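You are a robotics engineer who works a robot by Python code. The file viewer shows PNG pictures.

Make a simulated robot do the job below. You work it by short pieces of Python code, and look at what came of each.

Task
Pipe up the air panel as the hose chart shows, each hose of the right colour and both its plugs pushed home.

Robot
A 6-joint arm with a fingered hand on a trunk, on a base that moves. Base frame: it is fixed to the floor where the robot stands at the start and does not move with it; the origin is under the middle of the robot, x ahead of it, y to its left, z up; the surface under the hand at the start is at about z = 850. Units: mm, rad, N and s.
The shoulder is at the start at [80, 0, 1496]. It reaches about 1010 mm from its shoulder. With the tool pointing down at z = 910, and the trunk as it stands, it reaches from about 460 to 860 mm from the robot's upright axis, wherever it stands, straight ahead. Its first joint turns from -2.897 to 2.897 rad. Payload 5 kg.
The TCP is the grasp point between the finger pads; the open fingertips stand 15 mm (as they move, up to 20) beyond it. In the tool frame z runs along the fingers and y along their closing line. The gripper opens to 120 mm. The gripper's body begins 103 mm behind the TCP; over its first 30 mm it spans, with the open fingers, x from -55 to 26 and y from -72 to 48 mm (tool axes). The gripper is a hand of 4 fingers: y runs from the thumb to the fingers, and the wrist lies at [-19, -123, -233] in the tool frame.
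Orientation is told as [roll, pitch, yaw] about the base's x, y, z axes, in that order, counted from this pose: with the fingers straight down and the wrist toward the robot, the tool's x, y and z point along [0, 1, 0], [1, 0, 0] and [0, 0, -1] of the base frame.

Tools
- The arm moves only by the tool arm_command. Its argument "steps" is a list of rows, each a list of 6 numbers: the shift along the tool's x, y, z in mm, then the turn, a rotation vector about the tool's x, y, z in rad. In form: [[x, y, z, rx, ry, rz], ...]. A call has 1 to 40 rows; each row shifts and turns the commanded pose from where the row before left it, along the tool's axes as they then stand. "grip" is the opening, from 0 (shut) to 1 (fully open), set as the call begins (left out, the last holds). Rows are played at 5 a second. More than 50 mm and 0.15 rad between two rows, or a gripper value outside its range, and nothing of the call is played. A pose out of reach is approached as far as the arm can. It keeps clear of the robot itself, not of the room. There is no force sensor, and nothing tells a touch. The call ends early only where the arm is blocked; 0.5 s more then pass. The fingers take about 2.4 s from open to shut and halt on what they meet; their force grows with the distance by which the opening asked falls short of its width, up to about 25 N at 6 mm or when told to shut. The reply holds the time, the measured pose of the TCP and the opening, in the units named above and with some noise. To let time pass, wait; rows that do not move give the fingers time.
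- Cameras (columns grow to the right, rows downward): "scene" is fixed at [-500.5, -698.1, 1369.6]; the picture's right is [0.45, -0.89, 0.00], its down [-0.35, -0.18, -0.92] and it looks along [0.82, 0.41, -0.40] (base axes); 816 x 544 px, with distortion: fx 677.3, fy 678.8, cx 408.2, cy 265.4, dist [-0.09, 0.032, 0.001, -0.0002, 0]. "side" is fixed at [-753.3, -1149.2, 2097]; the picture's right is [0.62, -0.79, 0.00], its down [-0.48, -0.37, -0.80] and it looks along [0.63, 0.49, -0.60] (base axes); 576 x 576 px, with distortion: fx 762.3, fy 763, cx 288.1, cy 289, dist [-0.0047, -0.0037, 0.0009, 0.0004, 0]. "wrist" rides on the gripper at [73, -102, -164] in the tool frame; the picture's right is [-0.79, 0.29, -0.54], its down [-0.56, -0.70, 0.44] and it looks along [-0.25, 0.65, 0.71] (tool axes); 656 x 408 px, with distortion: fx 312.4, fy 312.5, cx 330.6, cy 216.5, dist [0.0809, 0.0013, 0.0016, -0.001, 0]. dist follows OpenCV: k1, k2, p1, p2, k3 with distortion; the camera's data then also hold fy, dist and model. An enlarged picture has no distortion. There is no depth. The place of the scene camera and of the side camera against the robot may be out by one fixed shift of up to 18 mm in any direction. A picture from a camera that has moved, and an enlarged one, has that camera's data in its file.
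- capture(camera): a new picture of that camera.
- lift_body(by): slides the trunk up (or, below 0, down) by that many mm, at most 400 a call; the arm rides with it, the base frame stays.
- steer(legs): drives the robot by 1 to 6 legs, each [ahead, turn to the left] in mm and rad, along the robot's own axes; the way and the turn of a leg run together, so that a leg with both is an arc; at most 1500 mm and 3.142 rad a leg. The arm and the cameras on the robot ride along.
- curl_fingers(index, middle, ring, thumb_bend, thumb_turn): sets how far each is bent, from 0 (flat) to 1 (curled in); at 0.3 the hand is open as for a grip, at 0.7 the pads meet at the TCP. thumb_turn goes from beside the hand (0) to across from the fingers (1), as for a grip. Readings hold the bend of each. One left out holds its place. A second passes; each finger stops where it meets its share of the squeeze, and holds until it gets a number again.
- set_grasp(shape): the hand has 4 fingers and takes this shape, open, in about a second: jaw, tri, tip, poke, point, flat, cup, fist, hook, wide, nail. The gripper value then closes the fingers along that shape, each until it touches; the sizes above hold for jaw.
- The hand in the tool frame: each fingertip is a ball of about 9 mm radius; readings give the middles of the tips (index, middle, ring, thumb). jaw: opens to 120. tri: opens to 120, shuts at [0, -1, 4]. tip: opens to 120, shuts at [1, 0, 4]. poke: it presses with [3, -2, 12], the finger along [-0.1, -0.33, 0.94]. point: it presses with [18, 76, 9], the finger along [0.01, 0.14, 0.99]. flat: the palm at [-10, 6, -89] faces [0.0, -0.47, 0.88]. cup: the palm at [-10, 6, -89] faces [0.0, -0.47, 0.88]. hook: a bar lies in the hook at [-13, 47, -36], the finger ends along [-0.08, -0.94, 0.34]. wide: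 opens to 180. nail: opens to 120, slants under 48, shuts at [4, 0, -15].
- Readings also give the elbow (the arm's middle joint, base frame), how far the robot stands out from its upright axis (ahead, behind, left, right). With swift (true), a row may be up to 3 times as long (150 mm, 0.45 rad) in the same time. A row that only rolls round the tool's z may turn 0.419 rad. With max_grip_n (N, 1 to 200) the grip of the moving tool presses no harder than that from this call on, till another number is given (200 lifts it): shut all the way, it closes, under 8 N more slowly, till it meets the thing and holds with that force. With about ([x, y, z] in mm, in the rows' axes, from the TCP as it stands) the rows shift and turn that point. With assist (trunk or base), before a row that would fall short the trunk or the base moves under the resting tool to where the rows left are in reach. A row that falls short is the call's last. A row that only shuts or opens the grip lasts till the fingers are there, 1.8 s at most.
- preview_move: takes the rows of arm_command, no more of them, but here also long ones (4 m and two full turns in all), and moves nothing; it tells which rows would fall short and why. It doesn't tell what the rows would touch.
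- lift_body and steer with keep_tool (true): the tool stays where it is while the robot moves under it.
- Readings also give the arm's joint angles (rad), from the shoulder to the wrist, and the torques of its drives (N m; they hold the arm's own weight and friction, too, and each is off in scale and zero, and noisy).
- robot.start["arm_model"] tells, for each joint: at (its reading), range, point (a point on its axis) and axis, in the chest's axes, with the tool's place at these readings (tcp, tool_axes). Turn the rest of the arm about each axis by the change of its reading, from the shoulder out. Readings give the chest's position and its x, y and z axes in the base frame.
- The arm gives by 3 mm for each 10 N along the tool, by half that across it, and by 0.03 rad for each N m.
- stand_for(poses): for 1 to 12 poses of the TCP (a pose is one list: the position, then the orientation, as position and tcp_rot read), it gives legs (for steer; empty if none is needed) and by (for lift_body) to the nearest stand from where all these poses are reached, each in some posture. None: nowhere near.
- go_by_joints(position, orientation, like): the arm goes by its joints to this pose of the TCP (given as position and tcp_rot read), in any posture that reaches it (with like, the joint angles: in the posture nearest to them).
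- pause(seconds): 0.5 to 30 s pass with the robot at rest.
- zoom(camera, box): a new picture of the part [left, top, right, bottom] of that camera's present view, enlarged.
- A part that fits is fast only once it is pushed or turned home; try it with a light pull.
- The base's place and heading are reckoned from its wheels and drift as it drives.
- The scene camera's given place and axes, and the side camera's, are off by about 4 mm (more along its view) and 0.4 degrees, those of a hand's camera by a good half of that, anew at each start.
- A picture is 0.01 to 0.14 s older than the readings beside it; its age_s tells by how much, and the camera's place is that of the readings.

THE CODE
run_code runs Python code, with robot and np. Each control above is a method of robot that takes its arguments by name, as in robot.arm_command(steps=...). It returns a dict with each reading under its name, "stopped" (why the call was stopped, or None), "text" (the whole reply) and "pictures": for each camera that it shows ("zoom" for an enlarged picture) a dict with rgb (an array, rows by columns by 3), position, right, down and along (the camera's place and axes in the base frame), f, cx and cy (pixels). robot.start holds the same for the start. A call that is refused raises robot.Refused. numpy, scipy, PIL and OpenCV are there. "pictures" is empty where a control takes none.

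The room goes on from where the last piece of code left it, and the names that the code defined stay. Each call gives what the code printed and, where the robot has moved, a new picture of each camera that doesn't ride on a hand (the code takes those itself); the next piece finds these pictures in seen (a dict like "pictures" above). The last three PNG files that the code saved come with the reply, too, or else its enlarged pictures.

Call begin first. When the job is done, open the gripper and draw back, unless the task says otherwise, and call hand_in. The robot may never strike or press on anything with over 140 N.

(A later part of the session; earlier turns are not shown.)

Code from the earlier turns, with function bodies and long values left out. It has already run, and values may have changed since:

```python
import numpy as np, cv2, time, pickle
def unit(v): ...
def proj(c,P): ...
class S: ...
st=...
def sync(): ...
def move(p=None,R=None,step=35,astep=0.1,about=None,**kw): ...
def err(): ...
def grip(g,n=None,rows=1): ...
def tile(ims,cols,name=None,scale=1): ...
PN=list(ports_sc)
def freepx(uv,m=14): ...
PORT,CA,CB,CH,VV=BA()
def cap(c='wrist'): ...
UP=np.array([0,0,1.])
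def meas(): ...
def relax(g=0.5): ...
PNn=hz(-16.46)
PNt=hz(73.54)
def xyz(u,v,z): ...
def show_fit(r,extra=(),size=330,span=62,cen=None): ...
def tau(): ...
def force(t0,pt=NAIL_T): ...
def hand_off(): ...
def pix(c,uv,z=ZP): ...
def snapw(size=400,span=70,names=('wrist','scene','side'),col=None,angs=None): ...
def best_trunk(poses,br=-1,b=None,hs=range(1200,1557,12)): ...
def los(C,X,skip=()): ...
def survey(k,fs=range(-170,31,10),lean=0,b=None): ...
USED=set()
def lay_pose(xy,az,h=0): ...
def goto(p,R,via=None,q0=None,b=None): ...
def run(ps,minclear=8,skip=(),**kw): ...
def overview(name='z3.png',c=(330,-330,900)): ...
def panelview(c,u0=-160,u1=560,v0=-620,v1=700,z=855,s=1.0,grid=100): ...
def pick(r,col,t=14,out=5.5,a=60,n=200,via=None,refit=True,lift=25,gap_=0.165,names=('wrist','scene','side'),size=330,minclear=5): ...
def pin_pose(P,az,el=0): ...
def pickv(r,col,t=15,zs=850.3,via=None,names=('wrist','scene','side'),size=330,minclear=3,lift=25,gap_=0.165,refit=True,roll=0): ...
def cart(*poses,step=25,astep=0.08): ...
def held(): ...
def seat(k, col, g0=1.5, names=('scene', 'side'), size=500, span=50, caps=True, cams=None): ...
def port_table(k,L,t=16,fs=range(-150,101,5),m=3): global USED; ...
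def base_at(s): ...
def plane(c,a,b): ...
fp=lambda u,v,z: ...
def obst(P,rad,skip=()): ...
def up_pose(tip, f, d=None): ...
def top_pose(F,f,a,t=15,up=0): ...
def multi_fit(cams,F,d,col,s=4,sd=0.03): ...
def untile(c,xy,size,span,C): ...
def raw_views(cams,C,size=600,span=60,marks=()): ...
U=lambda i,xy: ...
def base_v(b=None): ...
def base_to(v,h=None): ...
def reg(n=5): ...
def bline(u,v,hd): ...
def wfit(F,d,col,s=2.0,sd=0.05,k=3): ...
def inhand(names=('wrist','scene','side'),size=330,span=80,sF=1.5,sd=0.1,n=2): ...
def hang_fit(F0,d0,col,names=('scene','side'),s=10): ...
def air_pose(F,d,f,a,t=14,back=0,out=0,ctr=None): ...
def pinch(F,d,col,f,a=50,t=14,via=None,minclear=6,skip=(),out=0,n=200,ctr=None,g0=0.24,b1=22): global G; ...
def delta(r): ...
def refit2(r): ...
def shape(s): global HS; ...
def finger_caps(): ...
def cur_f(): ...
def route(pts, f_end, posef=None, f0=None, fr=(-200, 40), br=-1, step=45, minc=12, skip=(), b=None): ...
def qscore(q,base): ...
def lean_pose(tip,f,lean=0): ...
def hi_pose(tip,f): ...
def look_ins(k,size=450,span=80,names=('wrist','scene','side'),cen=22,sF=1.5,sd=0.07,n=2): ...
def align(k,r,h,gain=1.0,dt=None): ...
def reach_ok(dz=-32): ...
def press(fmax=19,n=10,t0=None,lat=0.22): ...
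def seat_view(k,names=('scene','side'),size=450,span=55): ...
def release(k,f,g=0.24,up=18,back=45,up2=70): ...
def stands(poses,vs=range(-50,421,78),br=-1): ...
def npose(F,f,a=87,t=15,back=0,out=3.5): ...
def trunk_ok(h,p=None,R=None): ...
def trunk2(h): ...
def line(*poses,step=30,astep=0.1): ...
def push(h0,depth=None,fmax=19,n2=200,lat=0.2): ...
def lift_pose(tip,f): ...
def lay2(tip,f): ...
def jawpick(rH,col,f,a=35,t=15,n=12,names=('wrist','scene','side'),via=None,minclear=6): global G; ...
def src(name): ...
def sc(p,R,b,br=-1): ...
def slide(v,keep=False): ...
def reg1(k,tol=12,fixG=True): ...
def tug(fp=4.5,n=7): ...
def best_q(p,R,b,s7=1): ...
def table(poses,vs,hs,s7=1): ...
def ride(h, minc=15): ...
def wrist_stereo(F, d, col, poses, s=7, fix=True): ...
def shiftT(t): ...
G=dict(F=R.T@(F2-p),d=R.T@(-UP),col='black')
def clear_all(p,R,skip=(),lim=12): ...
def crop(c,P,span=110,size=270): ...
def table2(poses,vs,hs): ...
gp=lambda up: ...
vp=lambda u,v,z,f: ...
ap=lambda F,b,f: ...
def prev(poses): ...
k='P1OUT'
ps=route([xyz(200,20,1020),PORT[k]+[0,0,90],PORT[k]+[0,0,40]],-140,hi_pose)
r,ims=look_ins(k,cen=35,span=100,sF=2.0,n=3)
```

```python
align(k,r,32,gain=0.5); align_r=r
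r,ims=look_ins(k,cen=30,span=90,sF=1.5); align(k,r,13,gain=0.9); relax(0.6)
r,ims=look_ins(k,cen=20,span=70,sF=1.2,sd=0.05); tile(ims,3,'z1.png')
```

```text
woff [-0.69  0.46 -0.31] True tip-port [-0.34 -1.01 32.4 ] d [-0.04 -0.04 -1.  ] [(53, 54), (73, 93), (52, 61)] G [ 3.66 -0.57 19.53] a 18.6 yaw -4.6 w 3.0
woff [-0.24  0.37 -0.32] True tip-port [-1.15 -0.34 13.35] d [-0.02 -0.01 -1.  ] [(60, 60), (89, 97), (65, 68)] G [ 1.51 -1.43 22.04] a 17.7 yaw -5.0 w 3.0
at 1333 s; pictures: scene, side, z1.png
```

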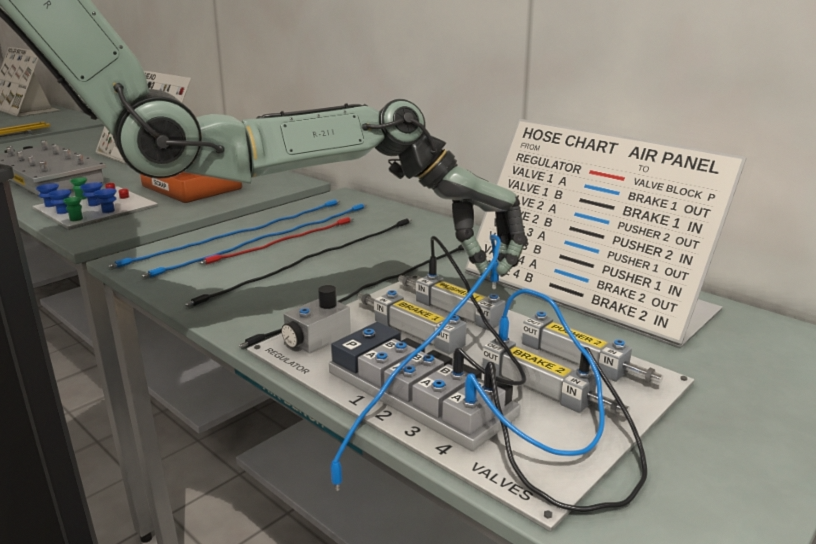

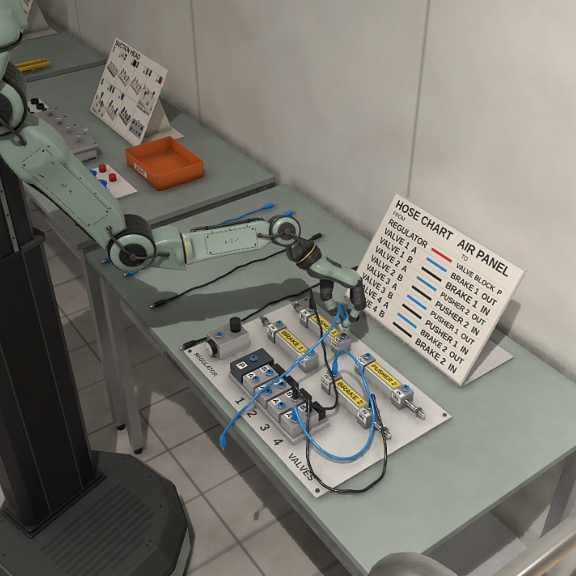

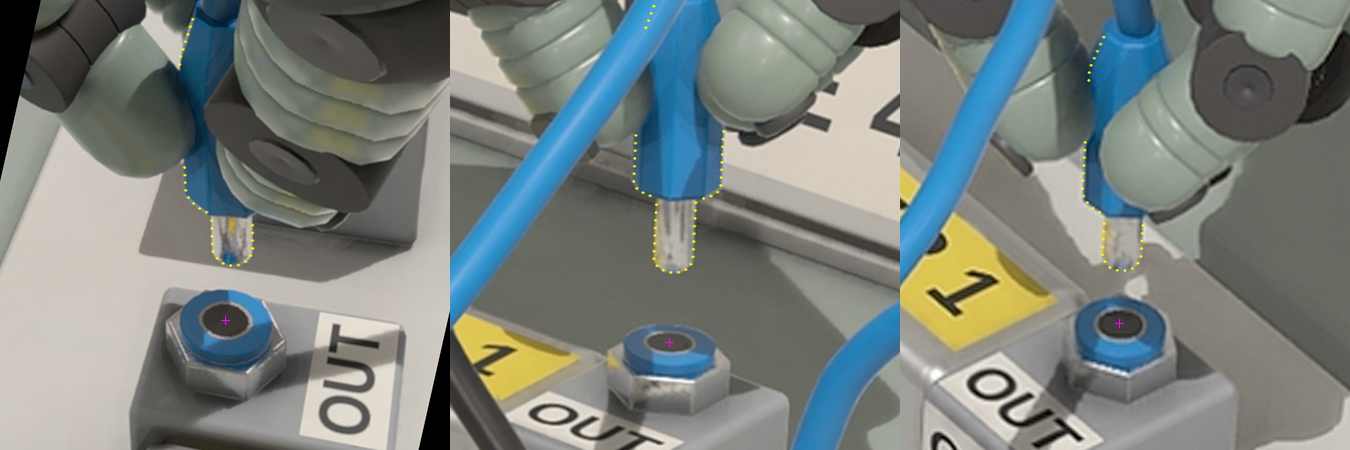

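```python
align(k,r,4,gain=1.0); relax(0.6)
r,ims=look_ins(k,cen=16,span=60,sF=0.8,sd=0.03); e=r['tip']-PORT[k]
if np.linalg.norm(e[:2])<1.3 and np.linalg.norm(r['d'][:2])<0.05 and reach_ok():
    move(st.p-[e[0]*0.7,e[1]*0.7,0]); ok=push(e[2]); print(ok); ims+=seat_view(k)
tile(ims,3,'z1.png')
```

```text
woff [-0.56  0.71 -0.63] True tip-port [ 0.06 -0.47  4.41] d [ 0.01  0.01 -1.  ] [(51, 52), (83, 90), (36, 48)] G [ 3.32  0.02 20.55] a 18.3 yaw -4.7 w 3.0
-1.1:1(-0,0) 0.6:-0(0,-1) 3.1:1(0,0) 3.5:3(0,0) 6.0:5(-0,1) 7.7:4(2,3) 7.8:7(2,4) 9.4:8(1,3) 9.6:12(0,3) 9.4:15(-0,4) 9.6:16(-0,3) 9.9:18(-1,4) w 0.0
False
at 1342 s; pictures: scene, side, z1.png
```

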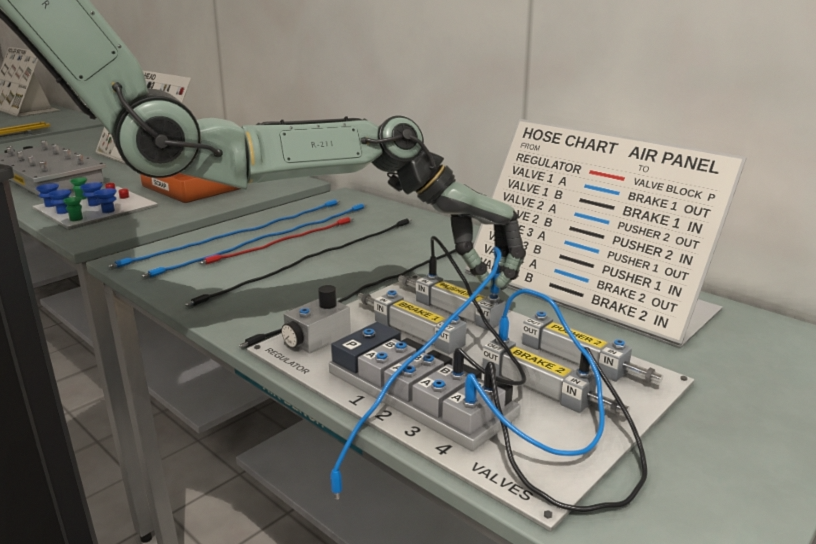

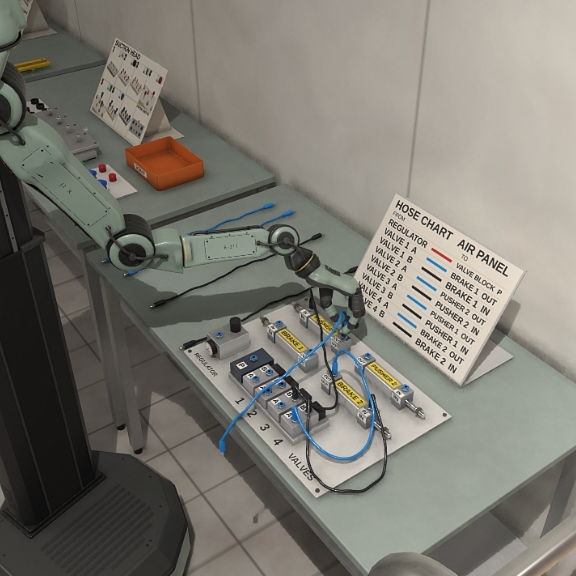

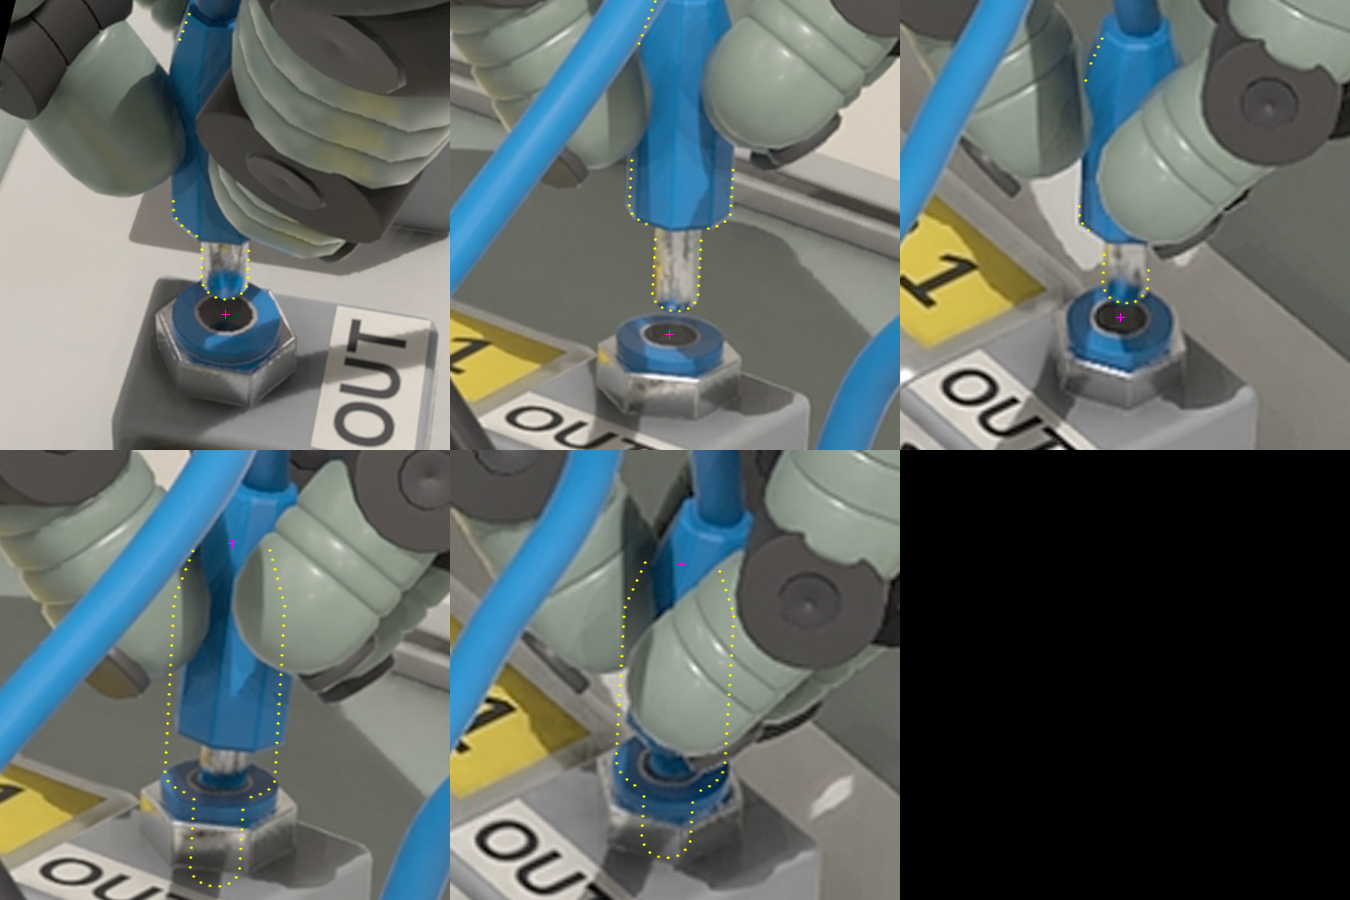

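```python
move(st.p+[0,0,4.5],tol=14); move(st.p+np.array([-0.45,0.89,0])*2.8,tol=14)
G['F']=meas()[1].T@(PORT[k]+[0,0,5]-meas()[0])
r,ims=look_ins(k,cen=16,span=60,sF=0.6,sd=0.06); print(force(st.t0,G['F']-14*unit(G['d'])),err()); tile(ims,3,'z1.png')
```

```text
woff [-0.56  0.71 -0.63] False tip-port [-0.3  -0.52 -7.76] d [-0.05  0.01 -1.  ] [(32, 47), (73, 91), (27, 46)] G [-1.13  1.95 20.59] a 15.7 yaw -8.0 w 0.5
[ 2.14 -1.25  8.38] [ 2.46 -1.49  4.9  -7.98 -7.64  0.01]
at 1343 s; pictures: scene, side, z1.png
```

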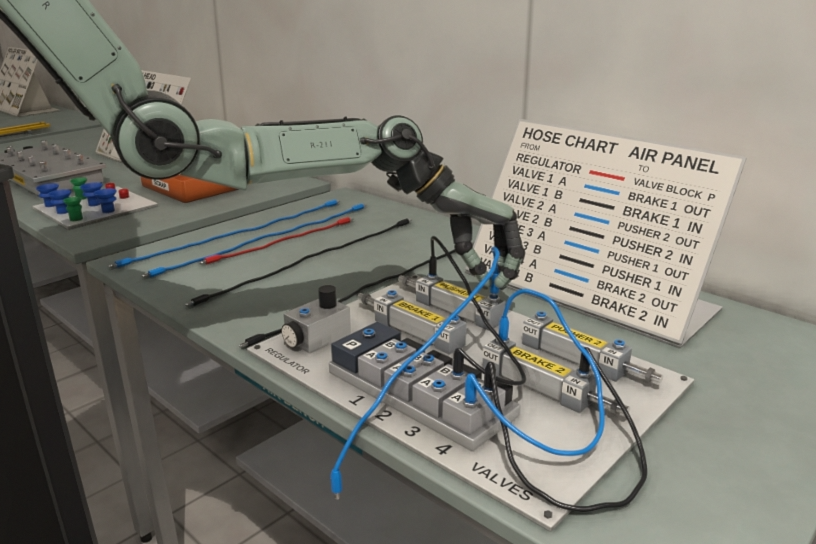

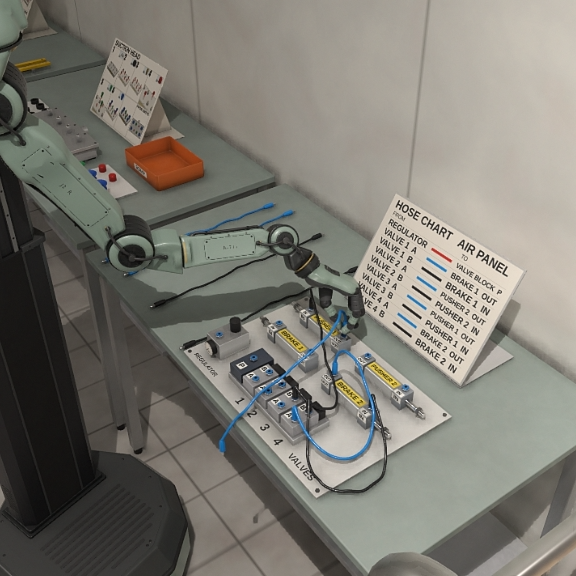

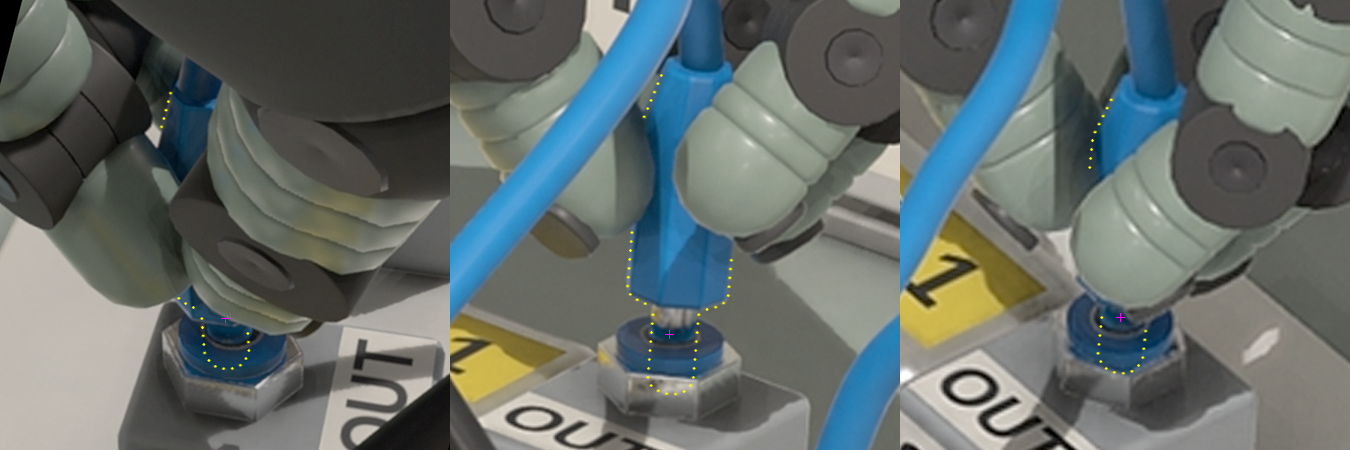

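```python
move(st.p+[0,0,2],tol=14); move(st.p+np.array([-3.6,1.3,0]),tol=14)
r,ims=look_ins(k,cen=16,span=60,sF=0.6,sd=0.06); print(force(st.t0,G['F']-14*unit(G['d'])),err())
if np.linalg.norm(r['d'][:2])<0.035:
    press(lat=0); ims+=seat_view(k)
tile(ims,3,'z1.png')
```

```text
woff [-0.56  0.71 -0.63] False tip-port [-0.33 -0.38 -7.71] d [-0.01 -0.03 -1.  ] [(35, 44), (76, 91), (29, 42)] G [-1.19  3.73 21.34] a 16.2 yaw -4.8 w 0.4
[5.3  0.39 6.77] [  4.33  -0.51   3.5   -8.39 -11.86   3.29]
[(0.1, 7.3, 4.7, -0.4), (0.3, 8.4, 4.9, -0.7), (0.4, 11.6, 4.3, 2.1), (1.8, 11.4, 3.5, 0.2), (2.3, 13.8, 3.6, 1.8)]
at 1347 s; pictures: scene, side, z1.png
```

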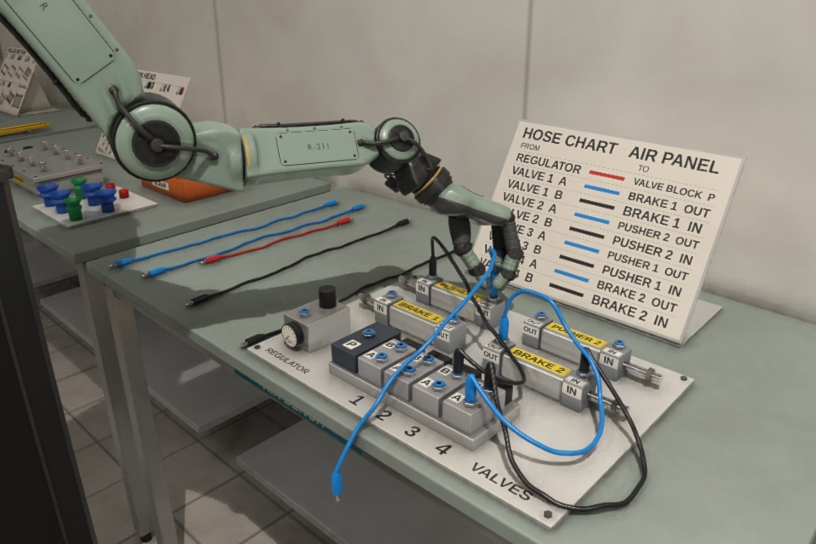

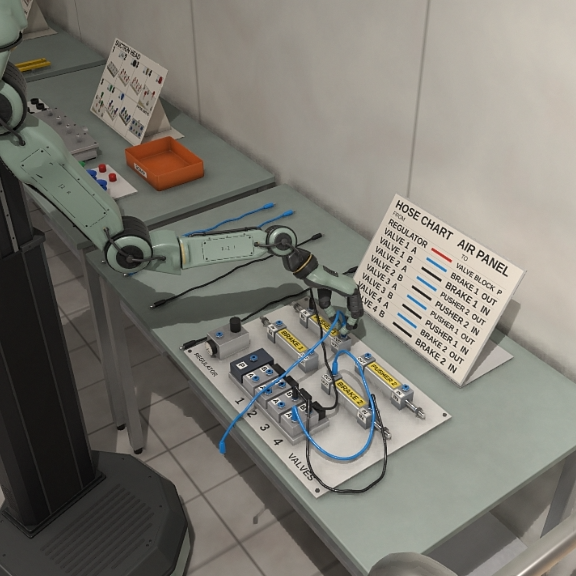

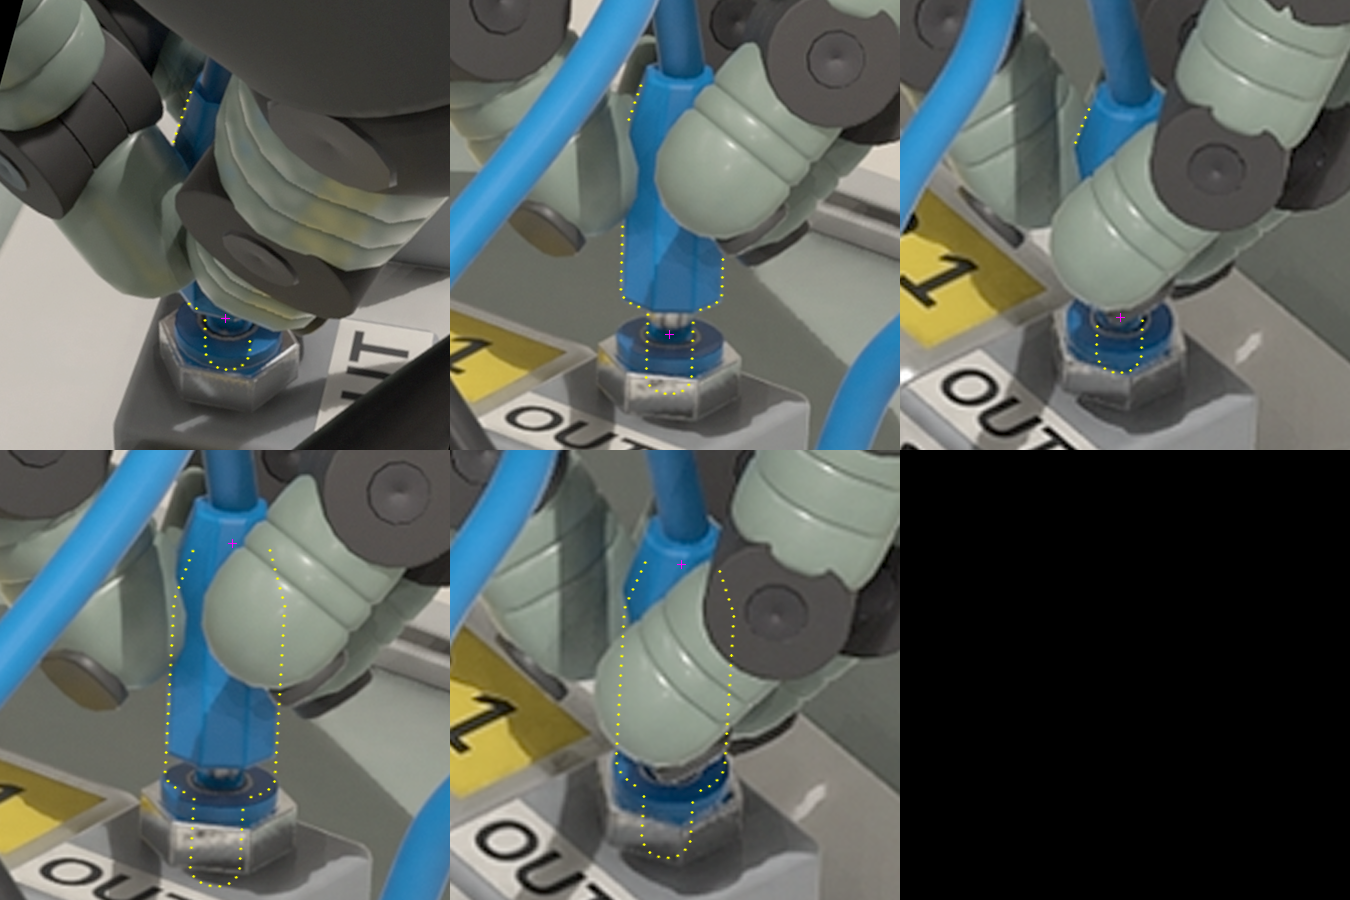

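```python
print(err())
move(st.p+[1.6,0,0.5],tol=14); print(err())
press(lat=0.1); print(err())
tile(seat_view(k),2,'z1.png')
```

```text
[  4.52  -0.31   7.7  -10.87 -15.16   1.39]
[  3.24  -1.2    7.2  -11.84 -10.81   1.01]
[(3.3, 10.0, -2.0, 1.7), (3.5, 12.3, -2.3, 3.4), (2.8, 14.9, -4.9, 2.7), (3.1, 16.6, -5.2, 3.7)]
[ 0.53  0.35  9.3  -7.41 -2.02 -2.36]
at 1350 s; pictures: scene, side, z1.png
```

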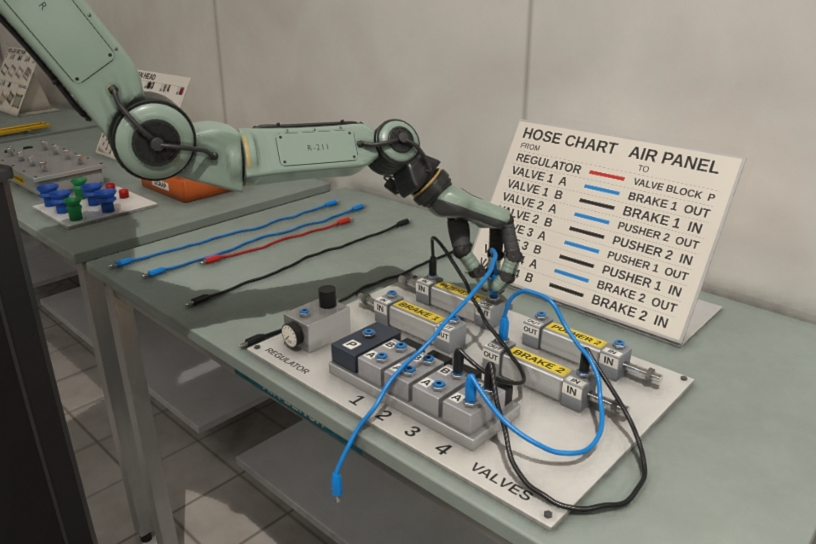

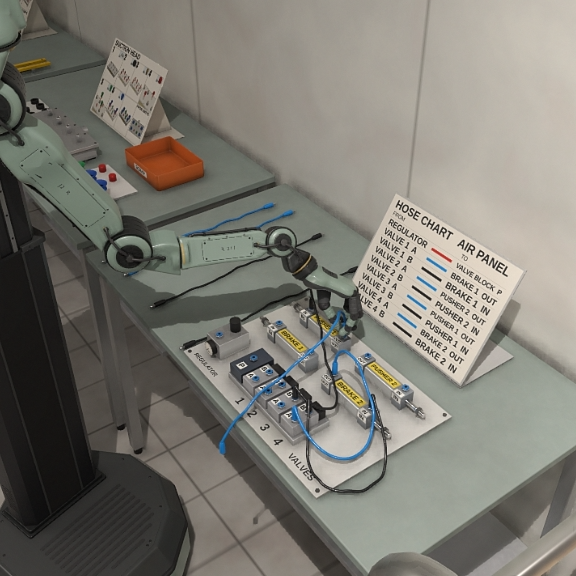

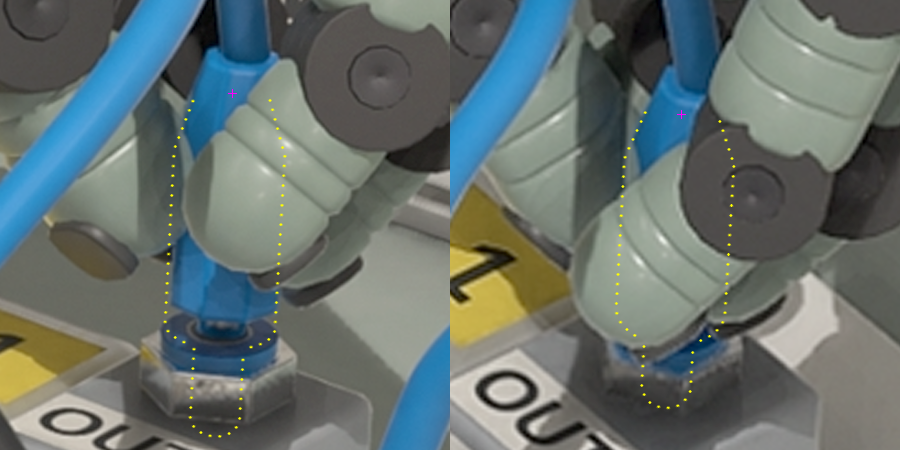

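```python
move(st.p+[0,0,5],tol=14)
G['F']=meas()[1].T@(PORT[k]+[0,0,4.5]-meas()[0]); G['d']=meas()[1].T@(-UP)
r,ims=look_ins(k,cen=18,span=60,sF=0.5,sd=0.05); print(force(st.t0,G['F']-14*unit(G['d'])),err(),st.r['fingertips'])
r0=dict(F=PORT[k]+[0,0,4.5],d=-UP,cams=r['cams'],caps=())
tile(show_fit(r0,[PORT[k]+[0,0,35.5]],size=500,span=60,cen=PORT[k]+[0,0,18]),3,'z1.png')
```

```text
woff [-0.56  0.71 -0.63] False tip-port [ 1.34  0.03 -9.49] d [ 0.06  0.02 -1.  ] [(14, 17), (67, 85), (15, 22)] G [-0.14  7.97 18.06] a 21.0 yaw -4.0 w 0.1
[-3.05  1.58  8.55] [ 0.23  0.54  4.7  -6.64 -1.39 -1.35] [[10.2, 1.9, 2.7], [-15.0, 12.8, 7.2], [-36.7, 2.0, 0.8], [0.3, -2.9, 0.8]]
at 1350 s; pictures: scene, side, z1.png
```

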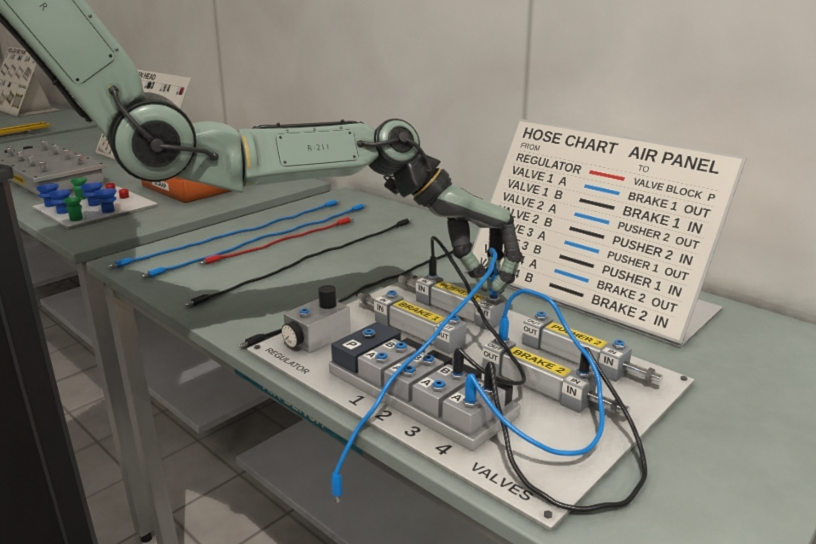

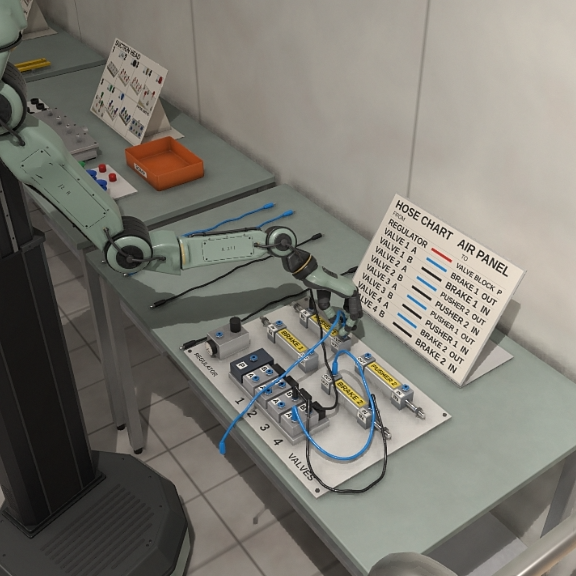

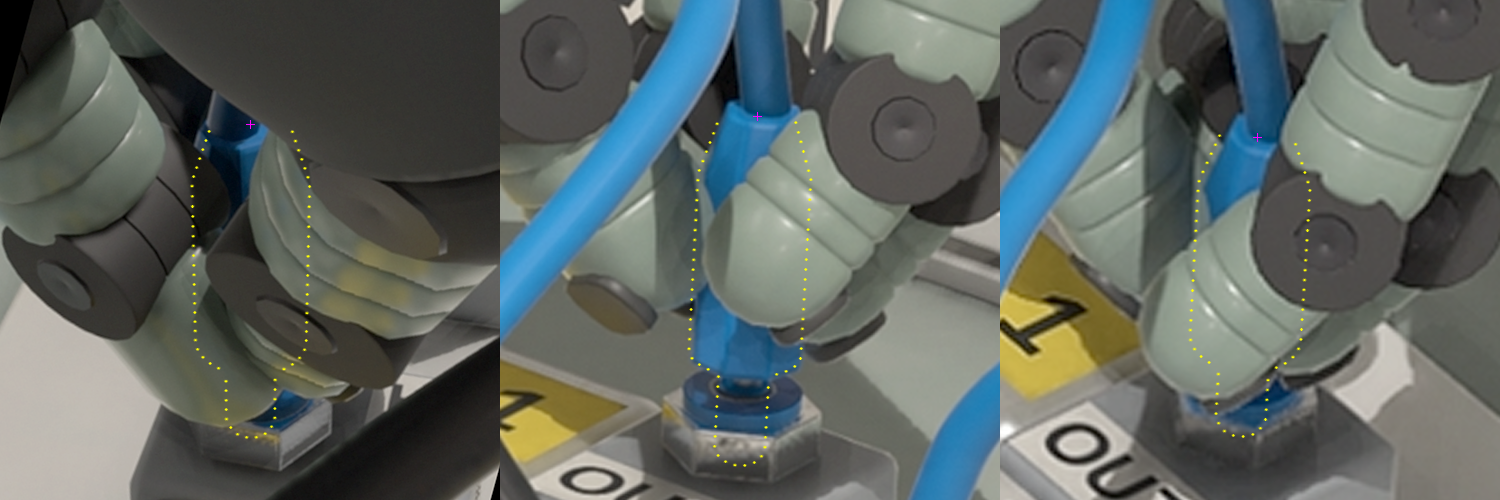

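```python
e=err()[:3]; move(st.p+e*0.9,tol=14); grip(0.22,n=200,rows=6); relax(0.7)
r,ims=look_ins(k,cen=18,span=70,sF=0.8,sd=0.05); print(st.r['fingertips'])
tile(ims,3,'z1.png')
```

```text
woff [-0.56  0.71 -0.63] False tip-port [-0.98 -0.38 -9.18] d [ 0.03  0.02 -1.  ] [(96, 120), (121, 139), (63, 108)] G [-2.84  6.78 19.34] a 19.8 yaw -4.8 w 25.5
[[7.8, 21.6, 5.5], [-14.6, 22.7, 5.2], [-35.7, 21.9, 0.0], [0.5, -23.1, 4.6]]
at 1353 s; pictures: scene, side, z1.png
```

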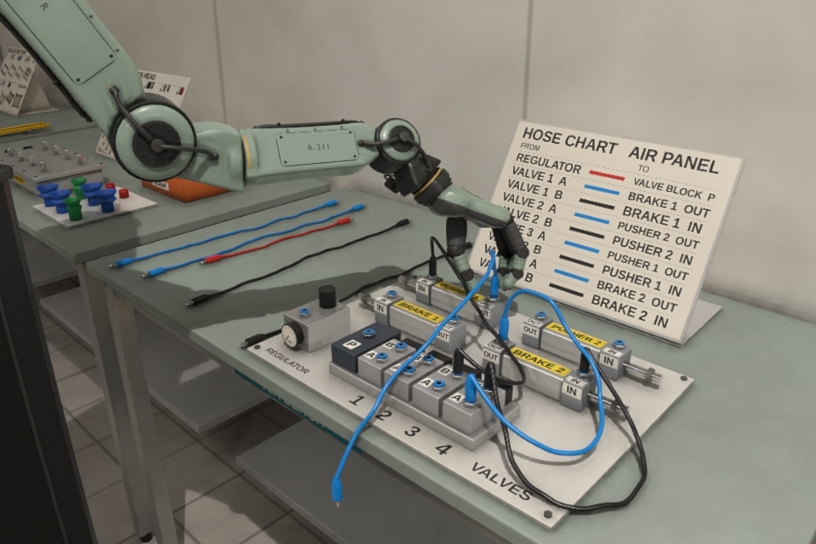

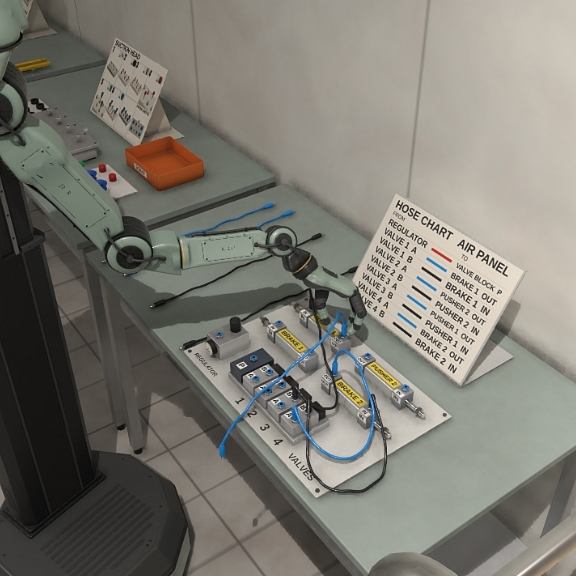

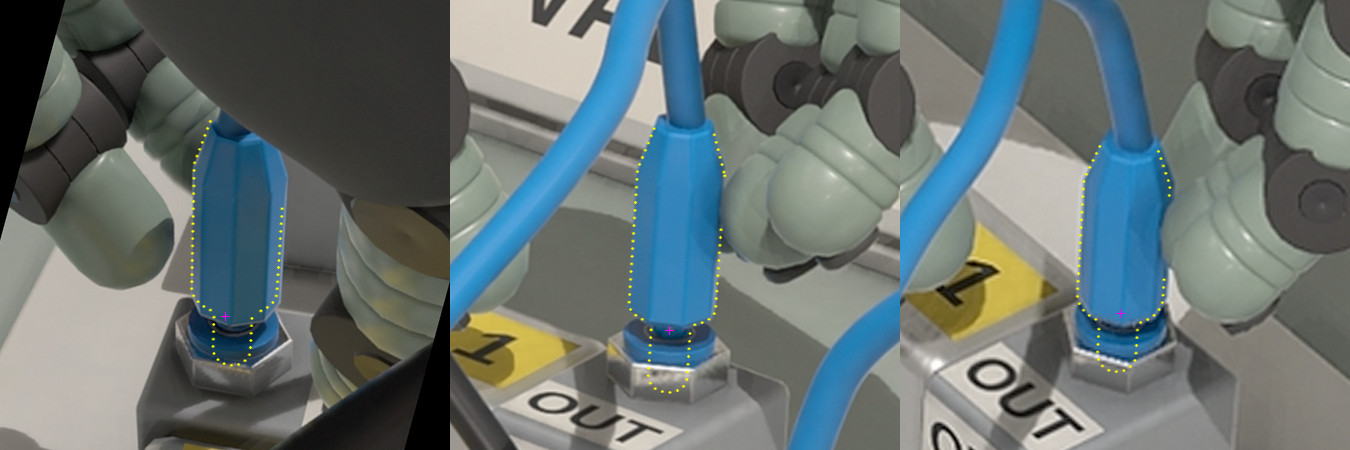

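```python
def centre_jaw(t=15,gain=1.0):
    dd=unit(G['d']); c=G['F']-t*dd; sh=(c-np.array([-1.8,-0.5,4.5]))*gain; print('centre',c)
    move(st.p+st.R@sh,step=5); G['F']=G['F']-sh
centre_jaw(16); relax(0.7); reg1(k,tol=5,fixG=True)
ims=inhand(sd=0.04,sF=1.2); tile(ims,3,'z1.png'); dd=unit(G['d']); print(G['F']-16*dd)
```

```text
centre [-8.24  8.12  4.34]
port not seen
G [ 5.25 -0.51 19.16] a 19.8 yaw -4.8 [(88, 139), (136, 151), (84, 130)] w 25.5
[-0.16  0.82  4.16]
at 1354 s; pictures: scene, side, z1.png
```

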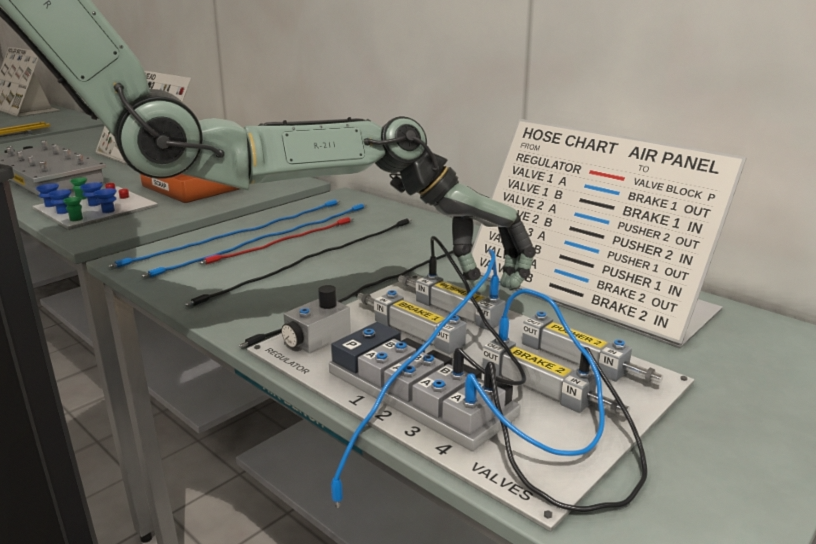

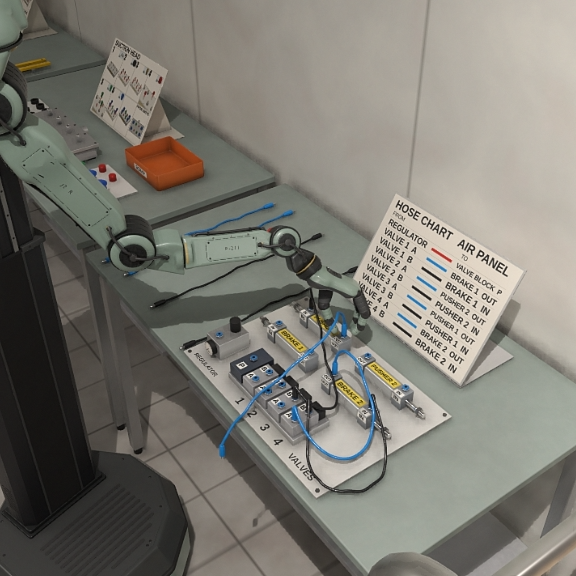

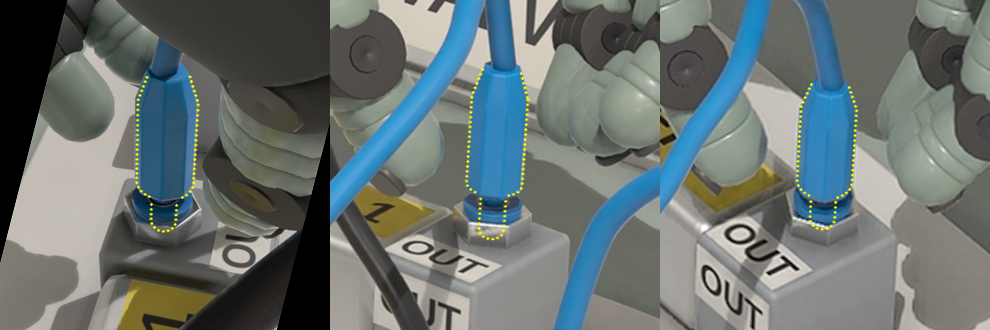

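```python
move(st.p+st.R@np.array([2.0,-0.3,0.5])); G['F']=G['F']-[2.0,-0.3,0.5]
move(st.p+[0,0,-0.8]); st.t0=tau(); pt=G['F']-14*unit(G['d'])
grip(0,n=5,rows=10); print(force(st.t0,pt),st.r['fingertips']); grip(0,n=15,rows=4); f=force(st.t0,pt); print(f,st.r['fingertips'],err())
r,ims=look_ins(k,cen=18,span=60,sF=0.6,sd=0.04); tile(ims,3,'z1.png')
```

```text
[1.12 0.89 0.94] [[8.1, 10.0, 6.4], [-14.1, 10.3, 5.4], [-35.6, 2.8, 0.8], [-0.4, -13.2, 4.7]]
[1.41 1.94 0.69] [[9.3, 8.9, 6.1], [-14.8, 10.0, 4.9], [-35.6, 2.8, 0.8], [0.4, -11.7, 3.6]] [-0.09  0.79  0.52  1.23 -1.51 -0.53]
woff [-0.56  0.71 -0.63] False tip-port [ 2.25  0.61 -9.79] d [ 0.1   0.05 -0.99] [(44, 60), (57, 83), (29, 44)] G [ 3.31  0.76 18.7 ] a 23.8 yaw -3.9 w 0.1
at 1358 s; pictures: scene, side, z1.png
```

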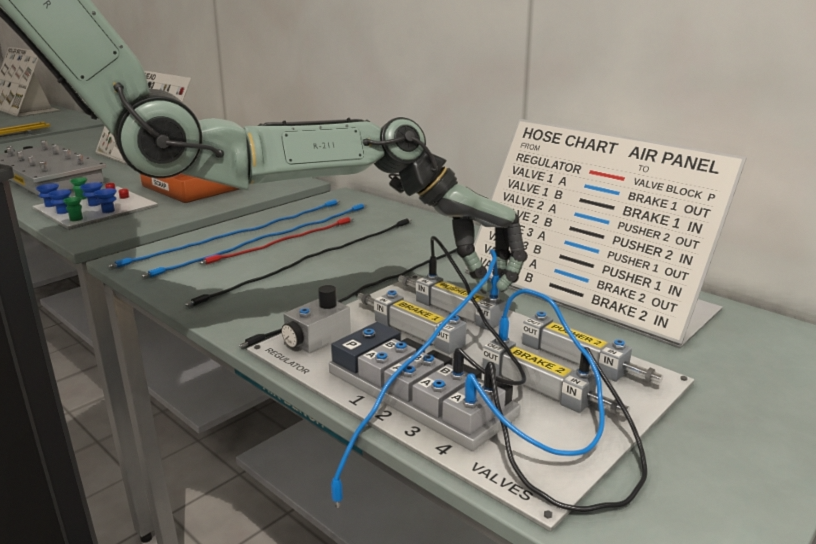

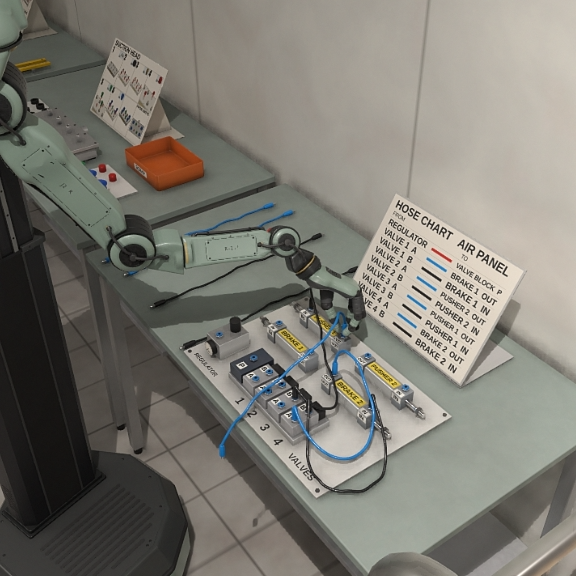

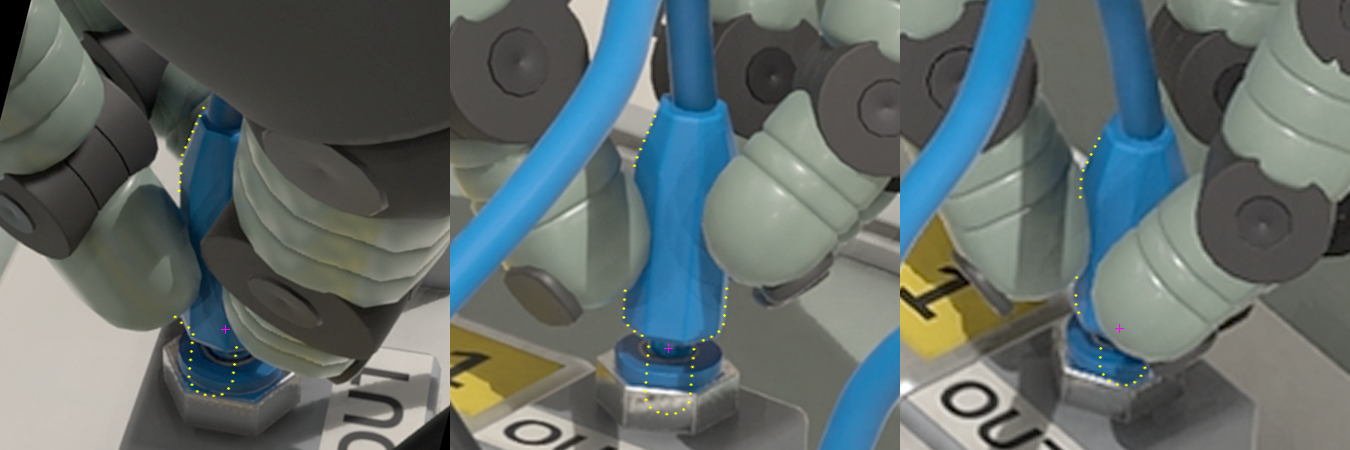

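```python
G['F']=meas()[1].T@(PORT[k]+[0,0,4.5]-meas()[0]); G['d']=meas()[1].T@(-UP)
move(st.p+[1.0,2.0,0]); print(force(st.t0,pt))
press(lat=0.15,n=12); print(err(),st.r['fingertips'])
tile(seat_view(k),2,'z1.png')
```

```text
[ 0.73 -0.91 -0.21]
[(0.1, 2.8, -0.5, 0.8), (0.3, 4.7, -1.0, 1.1), (0.4, 6.2, -1.3, 1.1), (-0.4, 6.8, -1.2, 1.0), (-0.0, 10.1, -1.5, 3.6), (0.9, 9.8, -0.8, 1.1), (1.2, 11.6, -1.4, 1.7), (2.1, 14.0, -2.7, 3.7), (4.9, 11.8, -2.4, 2.9), (5.2, 13.3, -2.1, 2.5), (5.3, 14.9, -2.4, 2.6), (6.2, 16.5, -2.9, 3.1)]
[ 0.18 -0.61  8.32 -9.18 -6.16  0.21] [[7.8, 8.1, 4.8], [-13.9, 9.7, 3.4], [-35.6, 2.8, 0.8], [-0.6, -12.7, 4.0]]
at 1364 s; pictures: scene, side, z1.png
```

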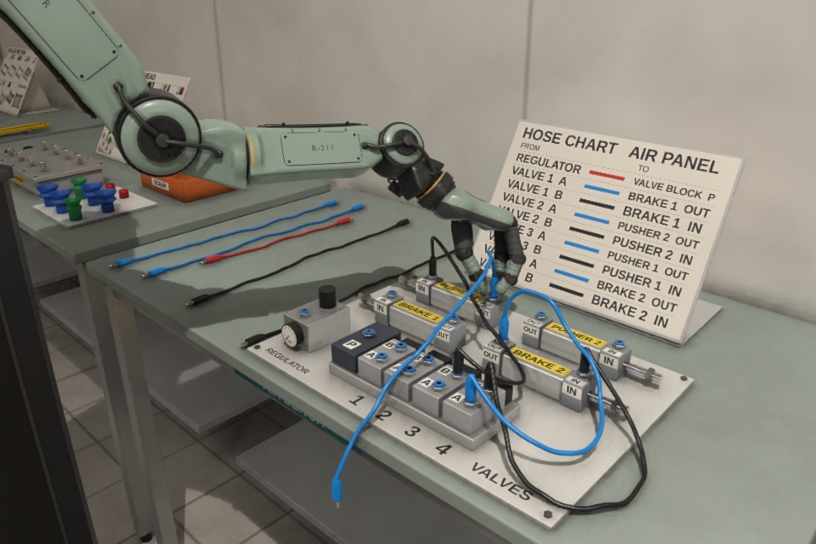

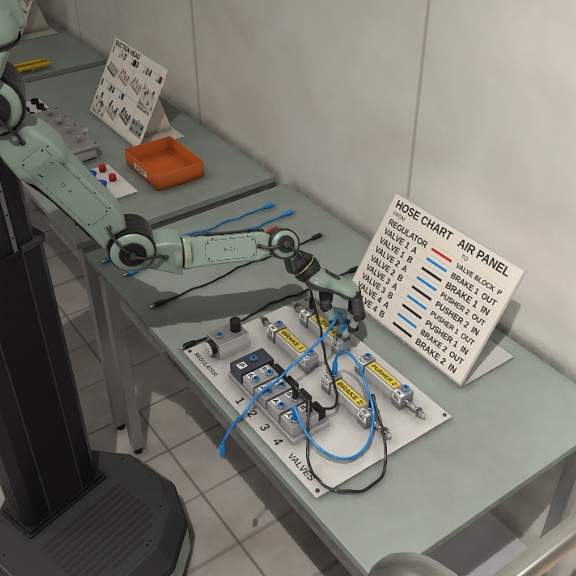

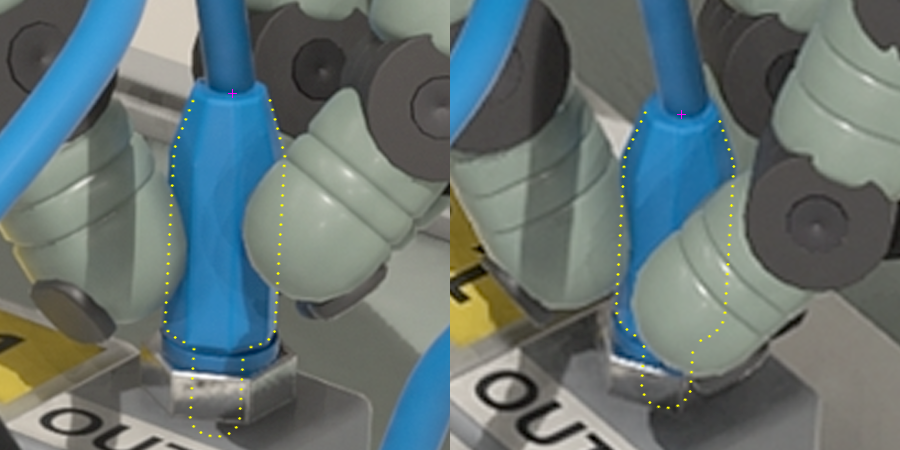

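```python
tug(); release(k,-140); ims=seat_view(k)
print(src('lookpose'))
move(st.p+[0,0,70]-150*PNn+60*PNt)
w=cap(); print([(kk,proj(w,PORT[kk]).round(),freepx(proj(w,PORT[kk]),20)) for kk in PN if kk not in USED])
reg(6)
tile(ims+[cv2.resize(w['rgb'],(724,450))[:,137:587]],3,'z1.png')
```

```text
tug 0.6:5.1 0.6:3.4 0.6:1.5 0.7:0.0 1.5:-2.6 1.7:-4.9
('lib4.py', 'def lookpose(T,R,d,px=(170,200)):\n    v=unit([(px[0]-330.6)/312.4,(px[1]-216.5)/312.4,1])@WRT\n    return np.asarray(T,float)-R@v*d-R@CAMT,R\n')
[('REG', array([ 39., 562.]), np.False_), ('P', array([219., 435.]), np.False_), ('1A', array([270., 452.]), np.False_), ('1B', array([268., 410.]), np.False_), ('2A', array([302., 434.]), np.False_), ('2B', array([299., 397.]), np.False_), ('3A', array([328., 420.]), np.False_), ('B1IN', array([135., 301.]), True), ('B1OUT', array([252., 296.]), True), ('P2OUT', array([293., 230.]), True), ('P2IN', array([341., 240.]), False)]
reg [ 352.84 -250.31 1106.4 ] [ 0.79  1.25 29.21 -2.58 -2.02  0.16] 0.13
T [18.33  7.61  0.  ] 44.7
at 1374 s; pictures: scene, side, z1.png
```

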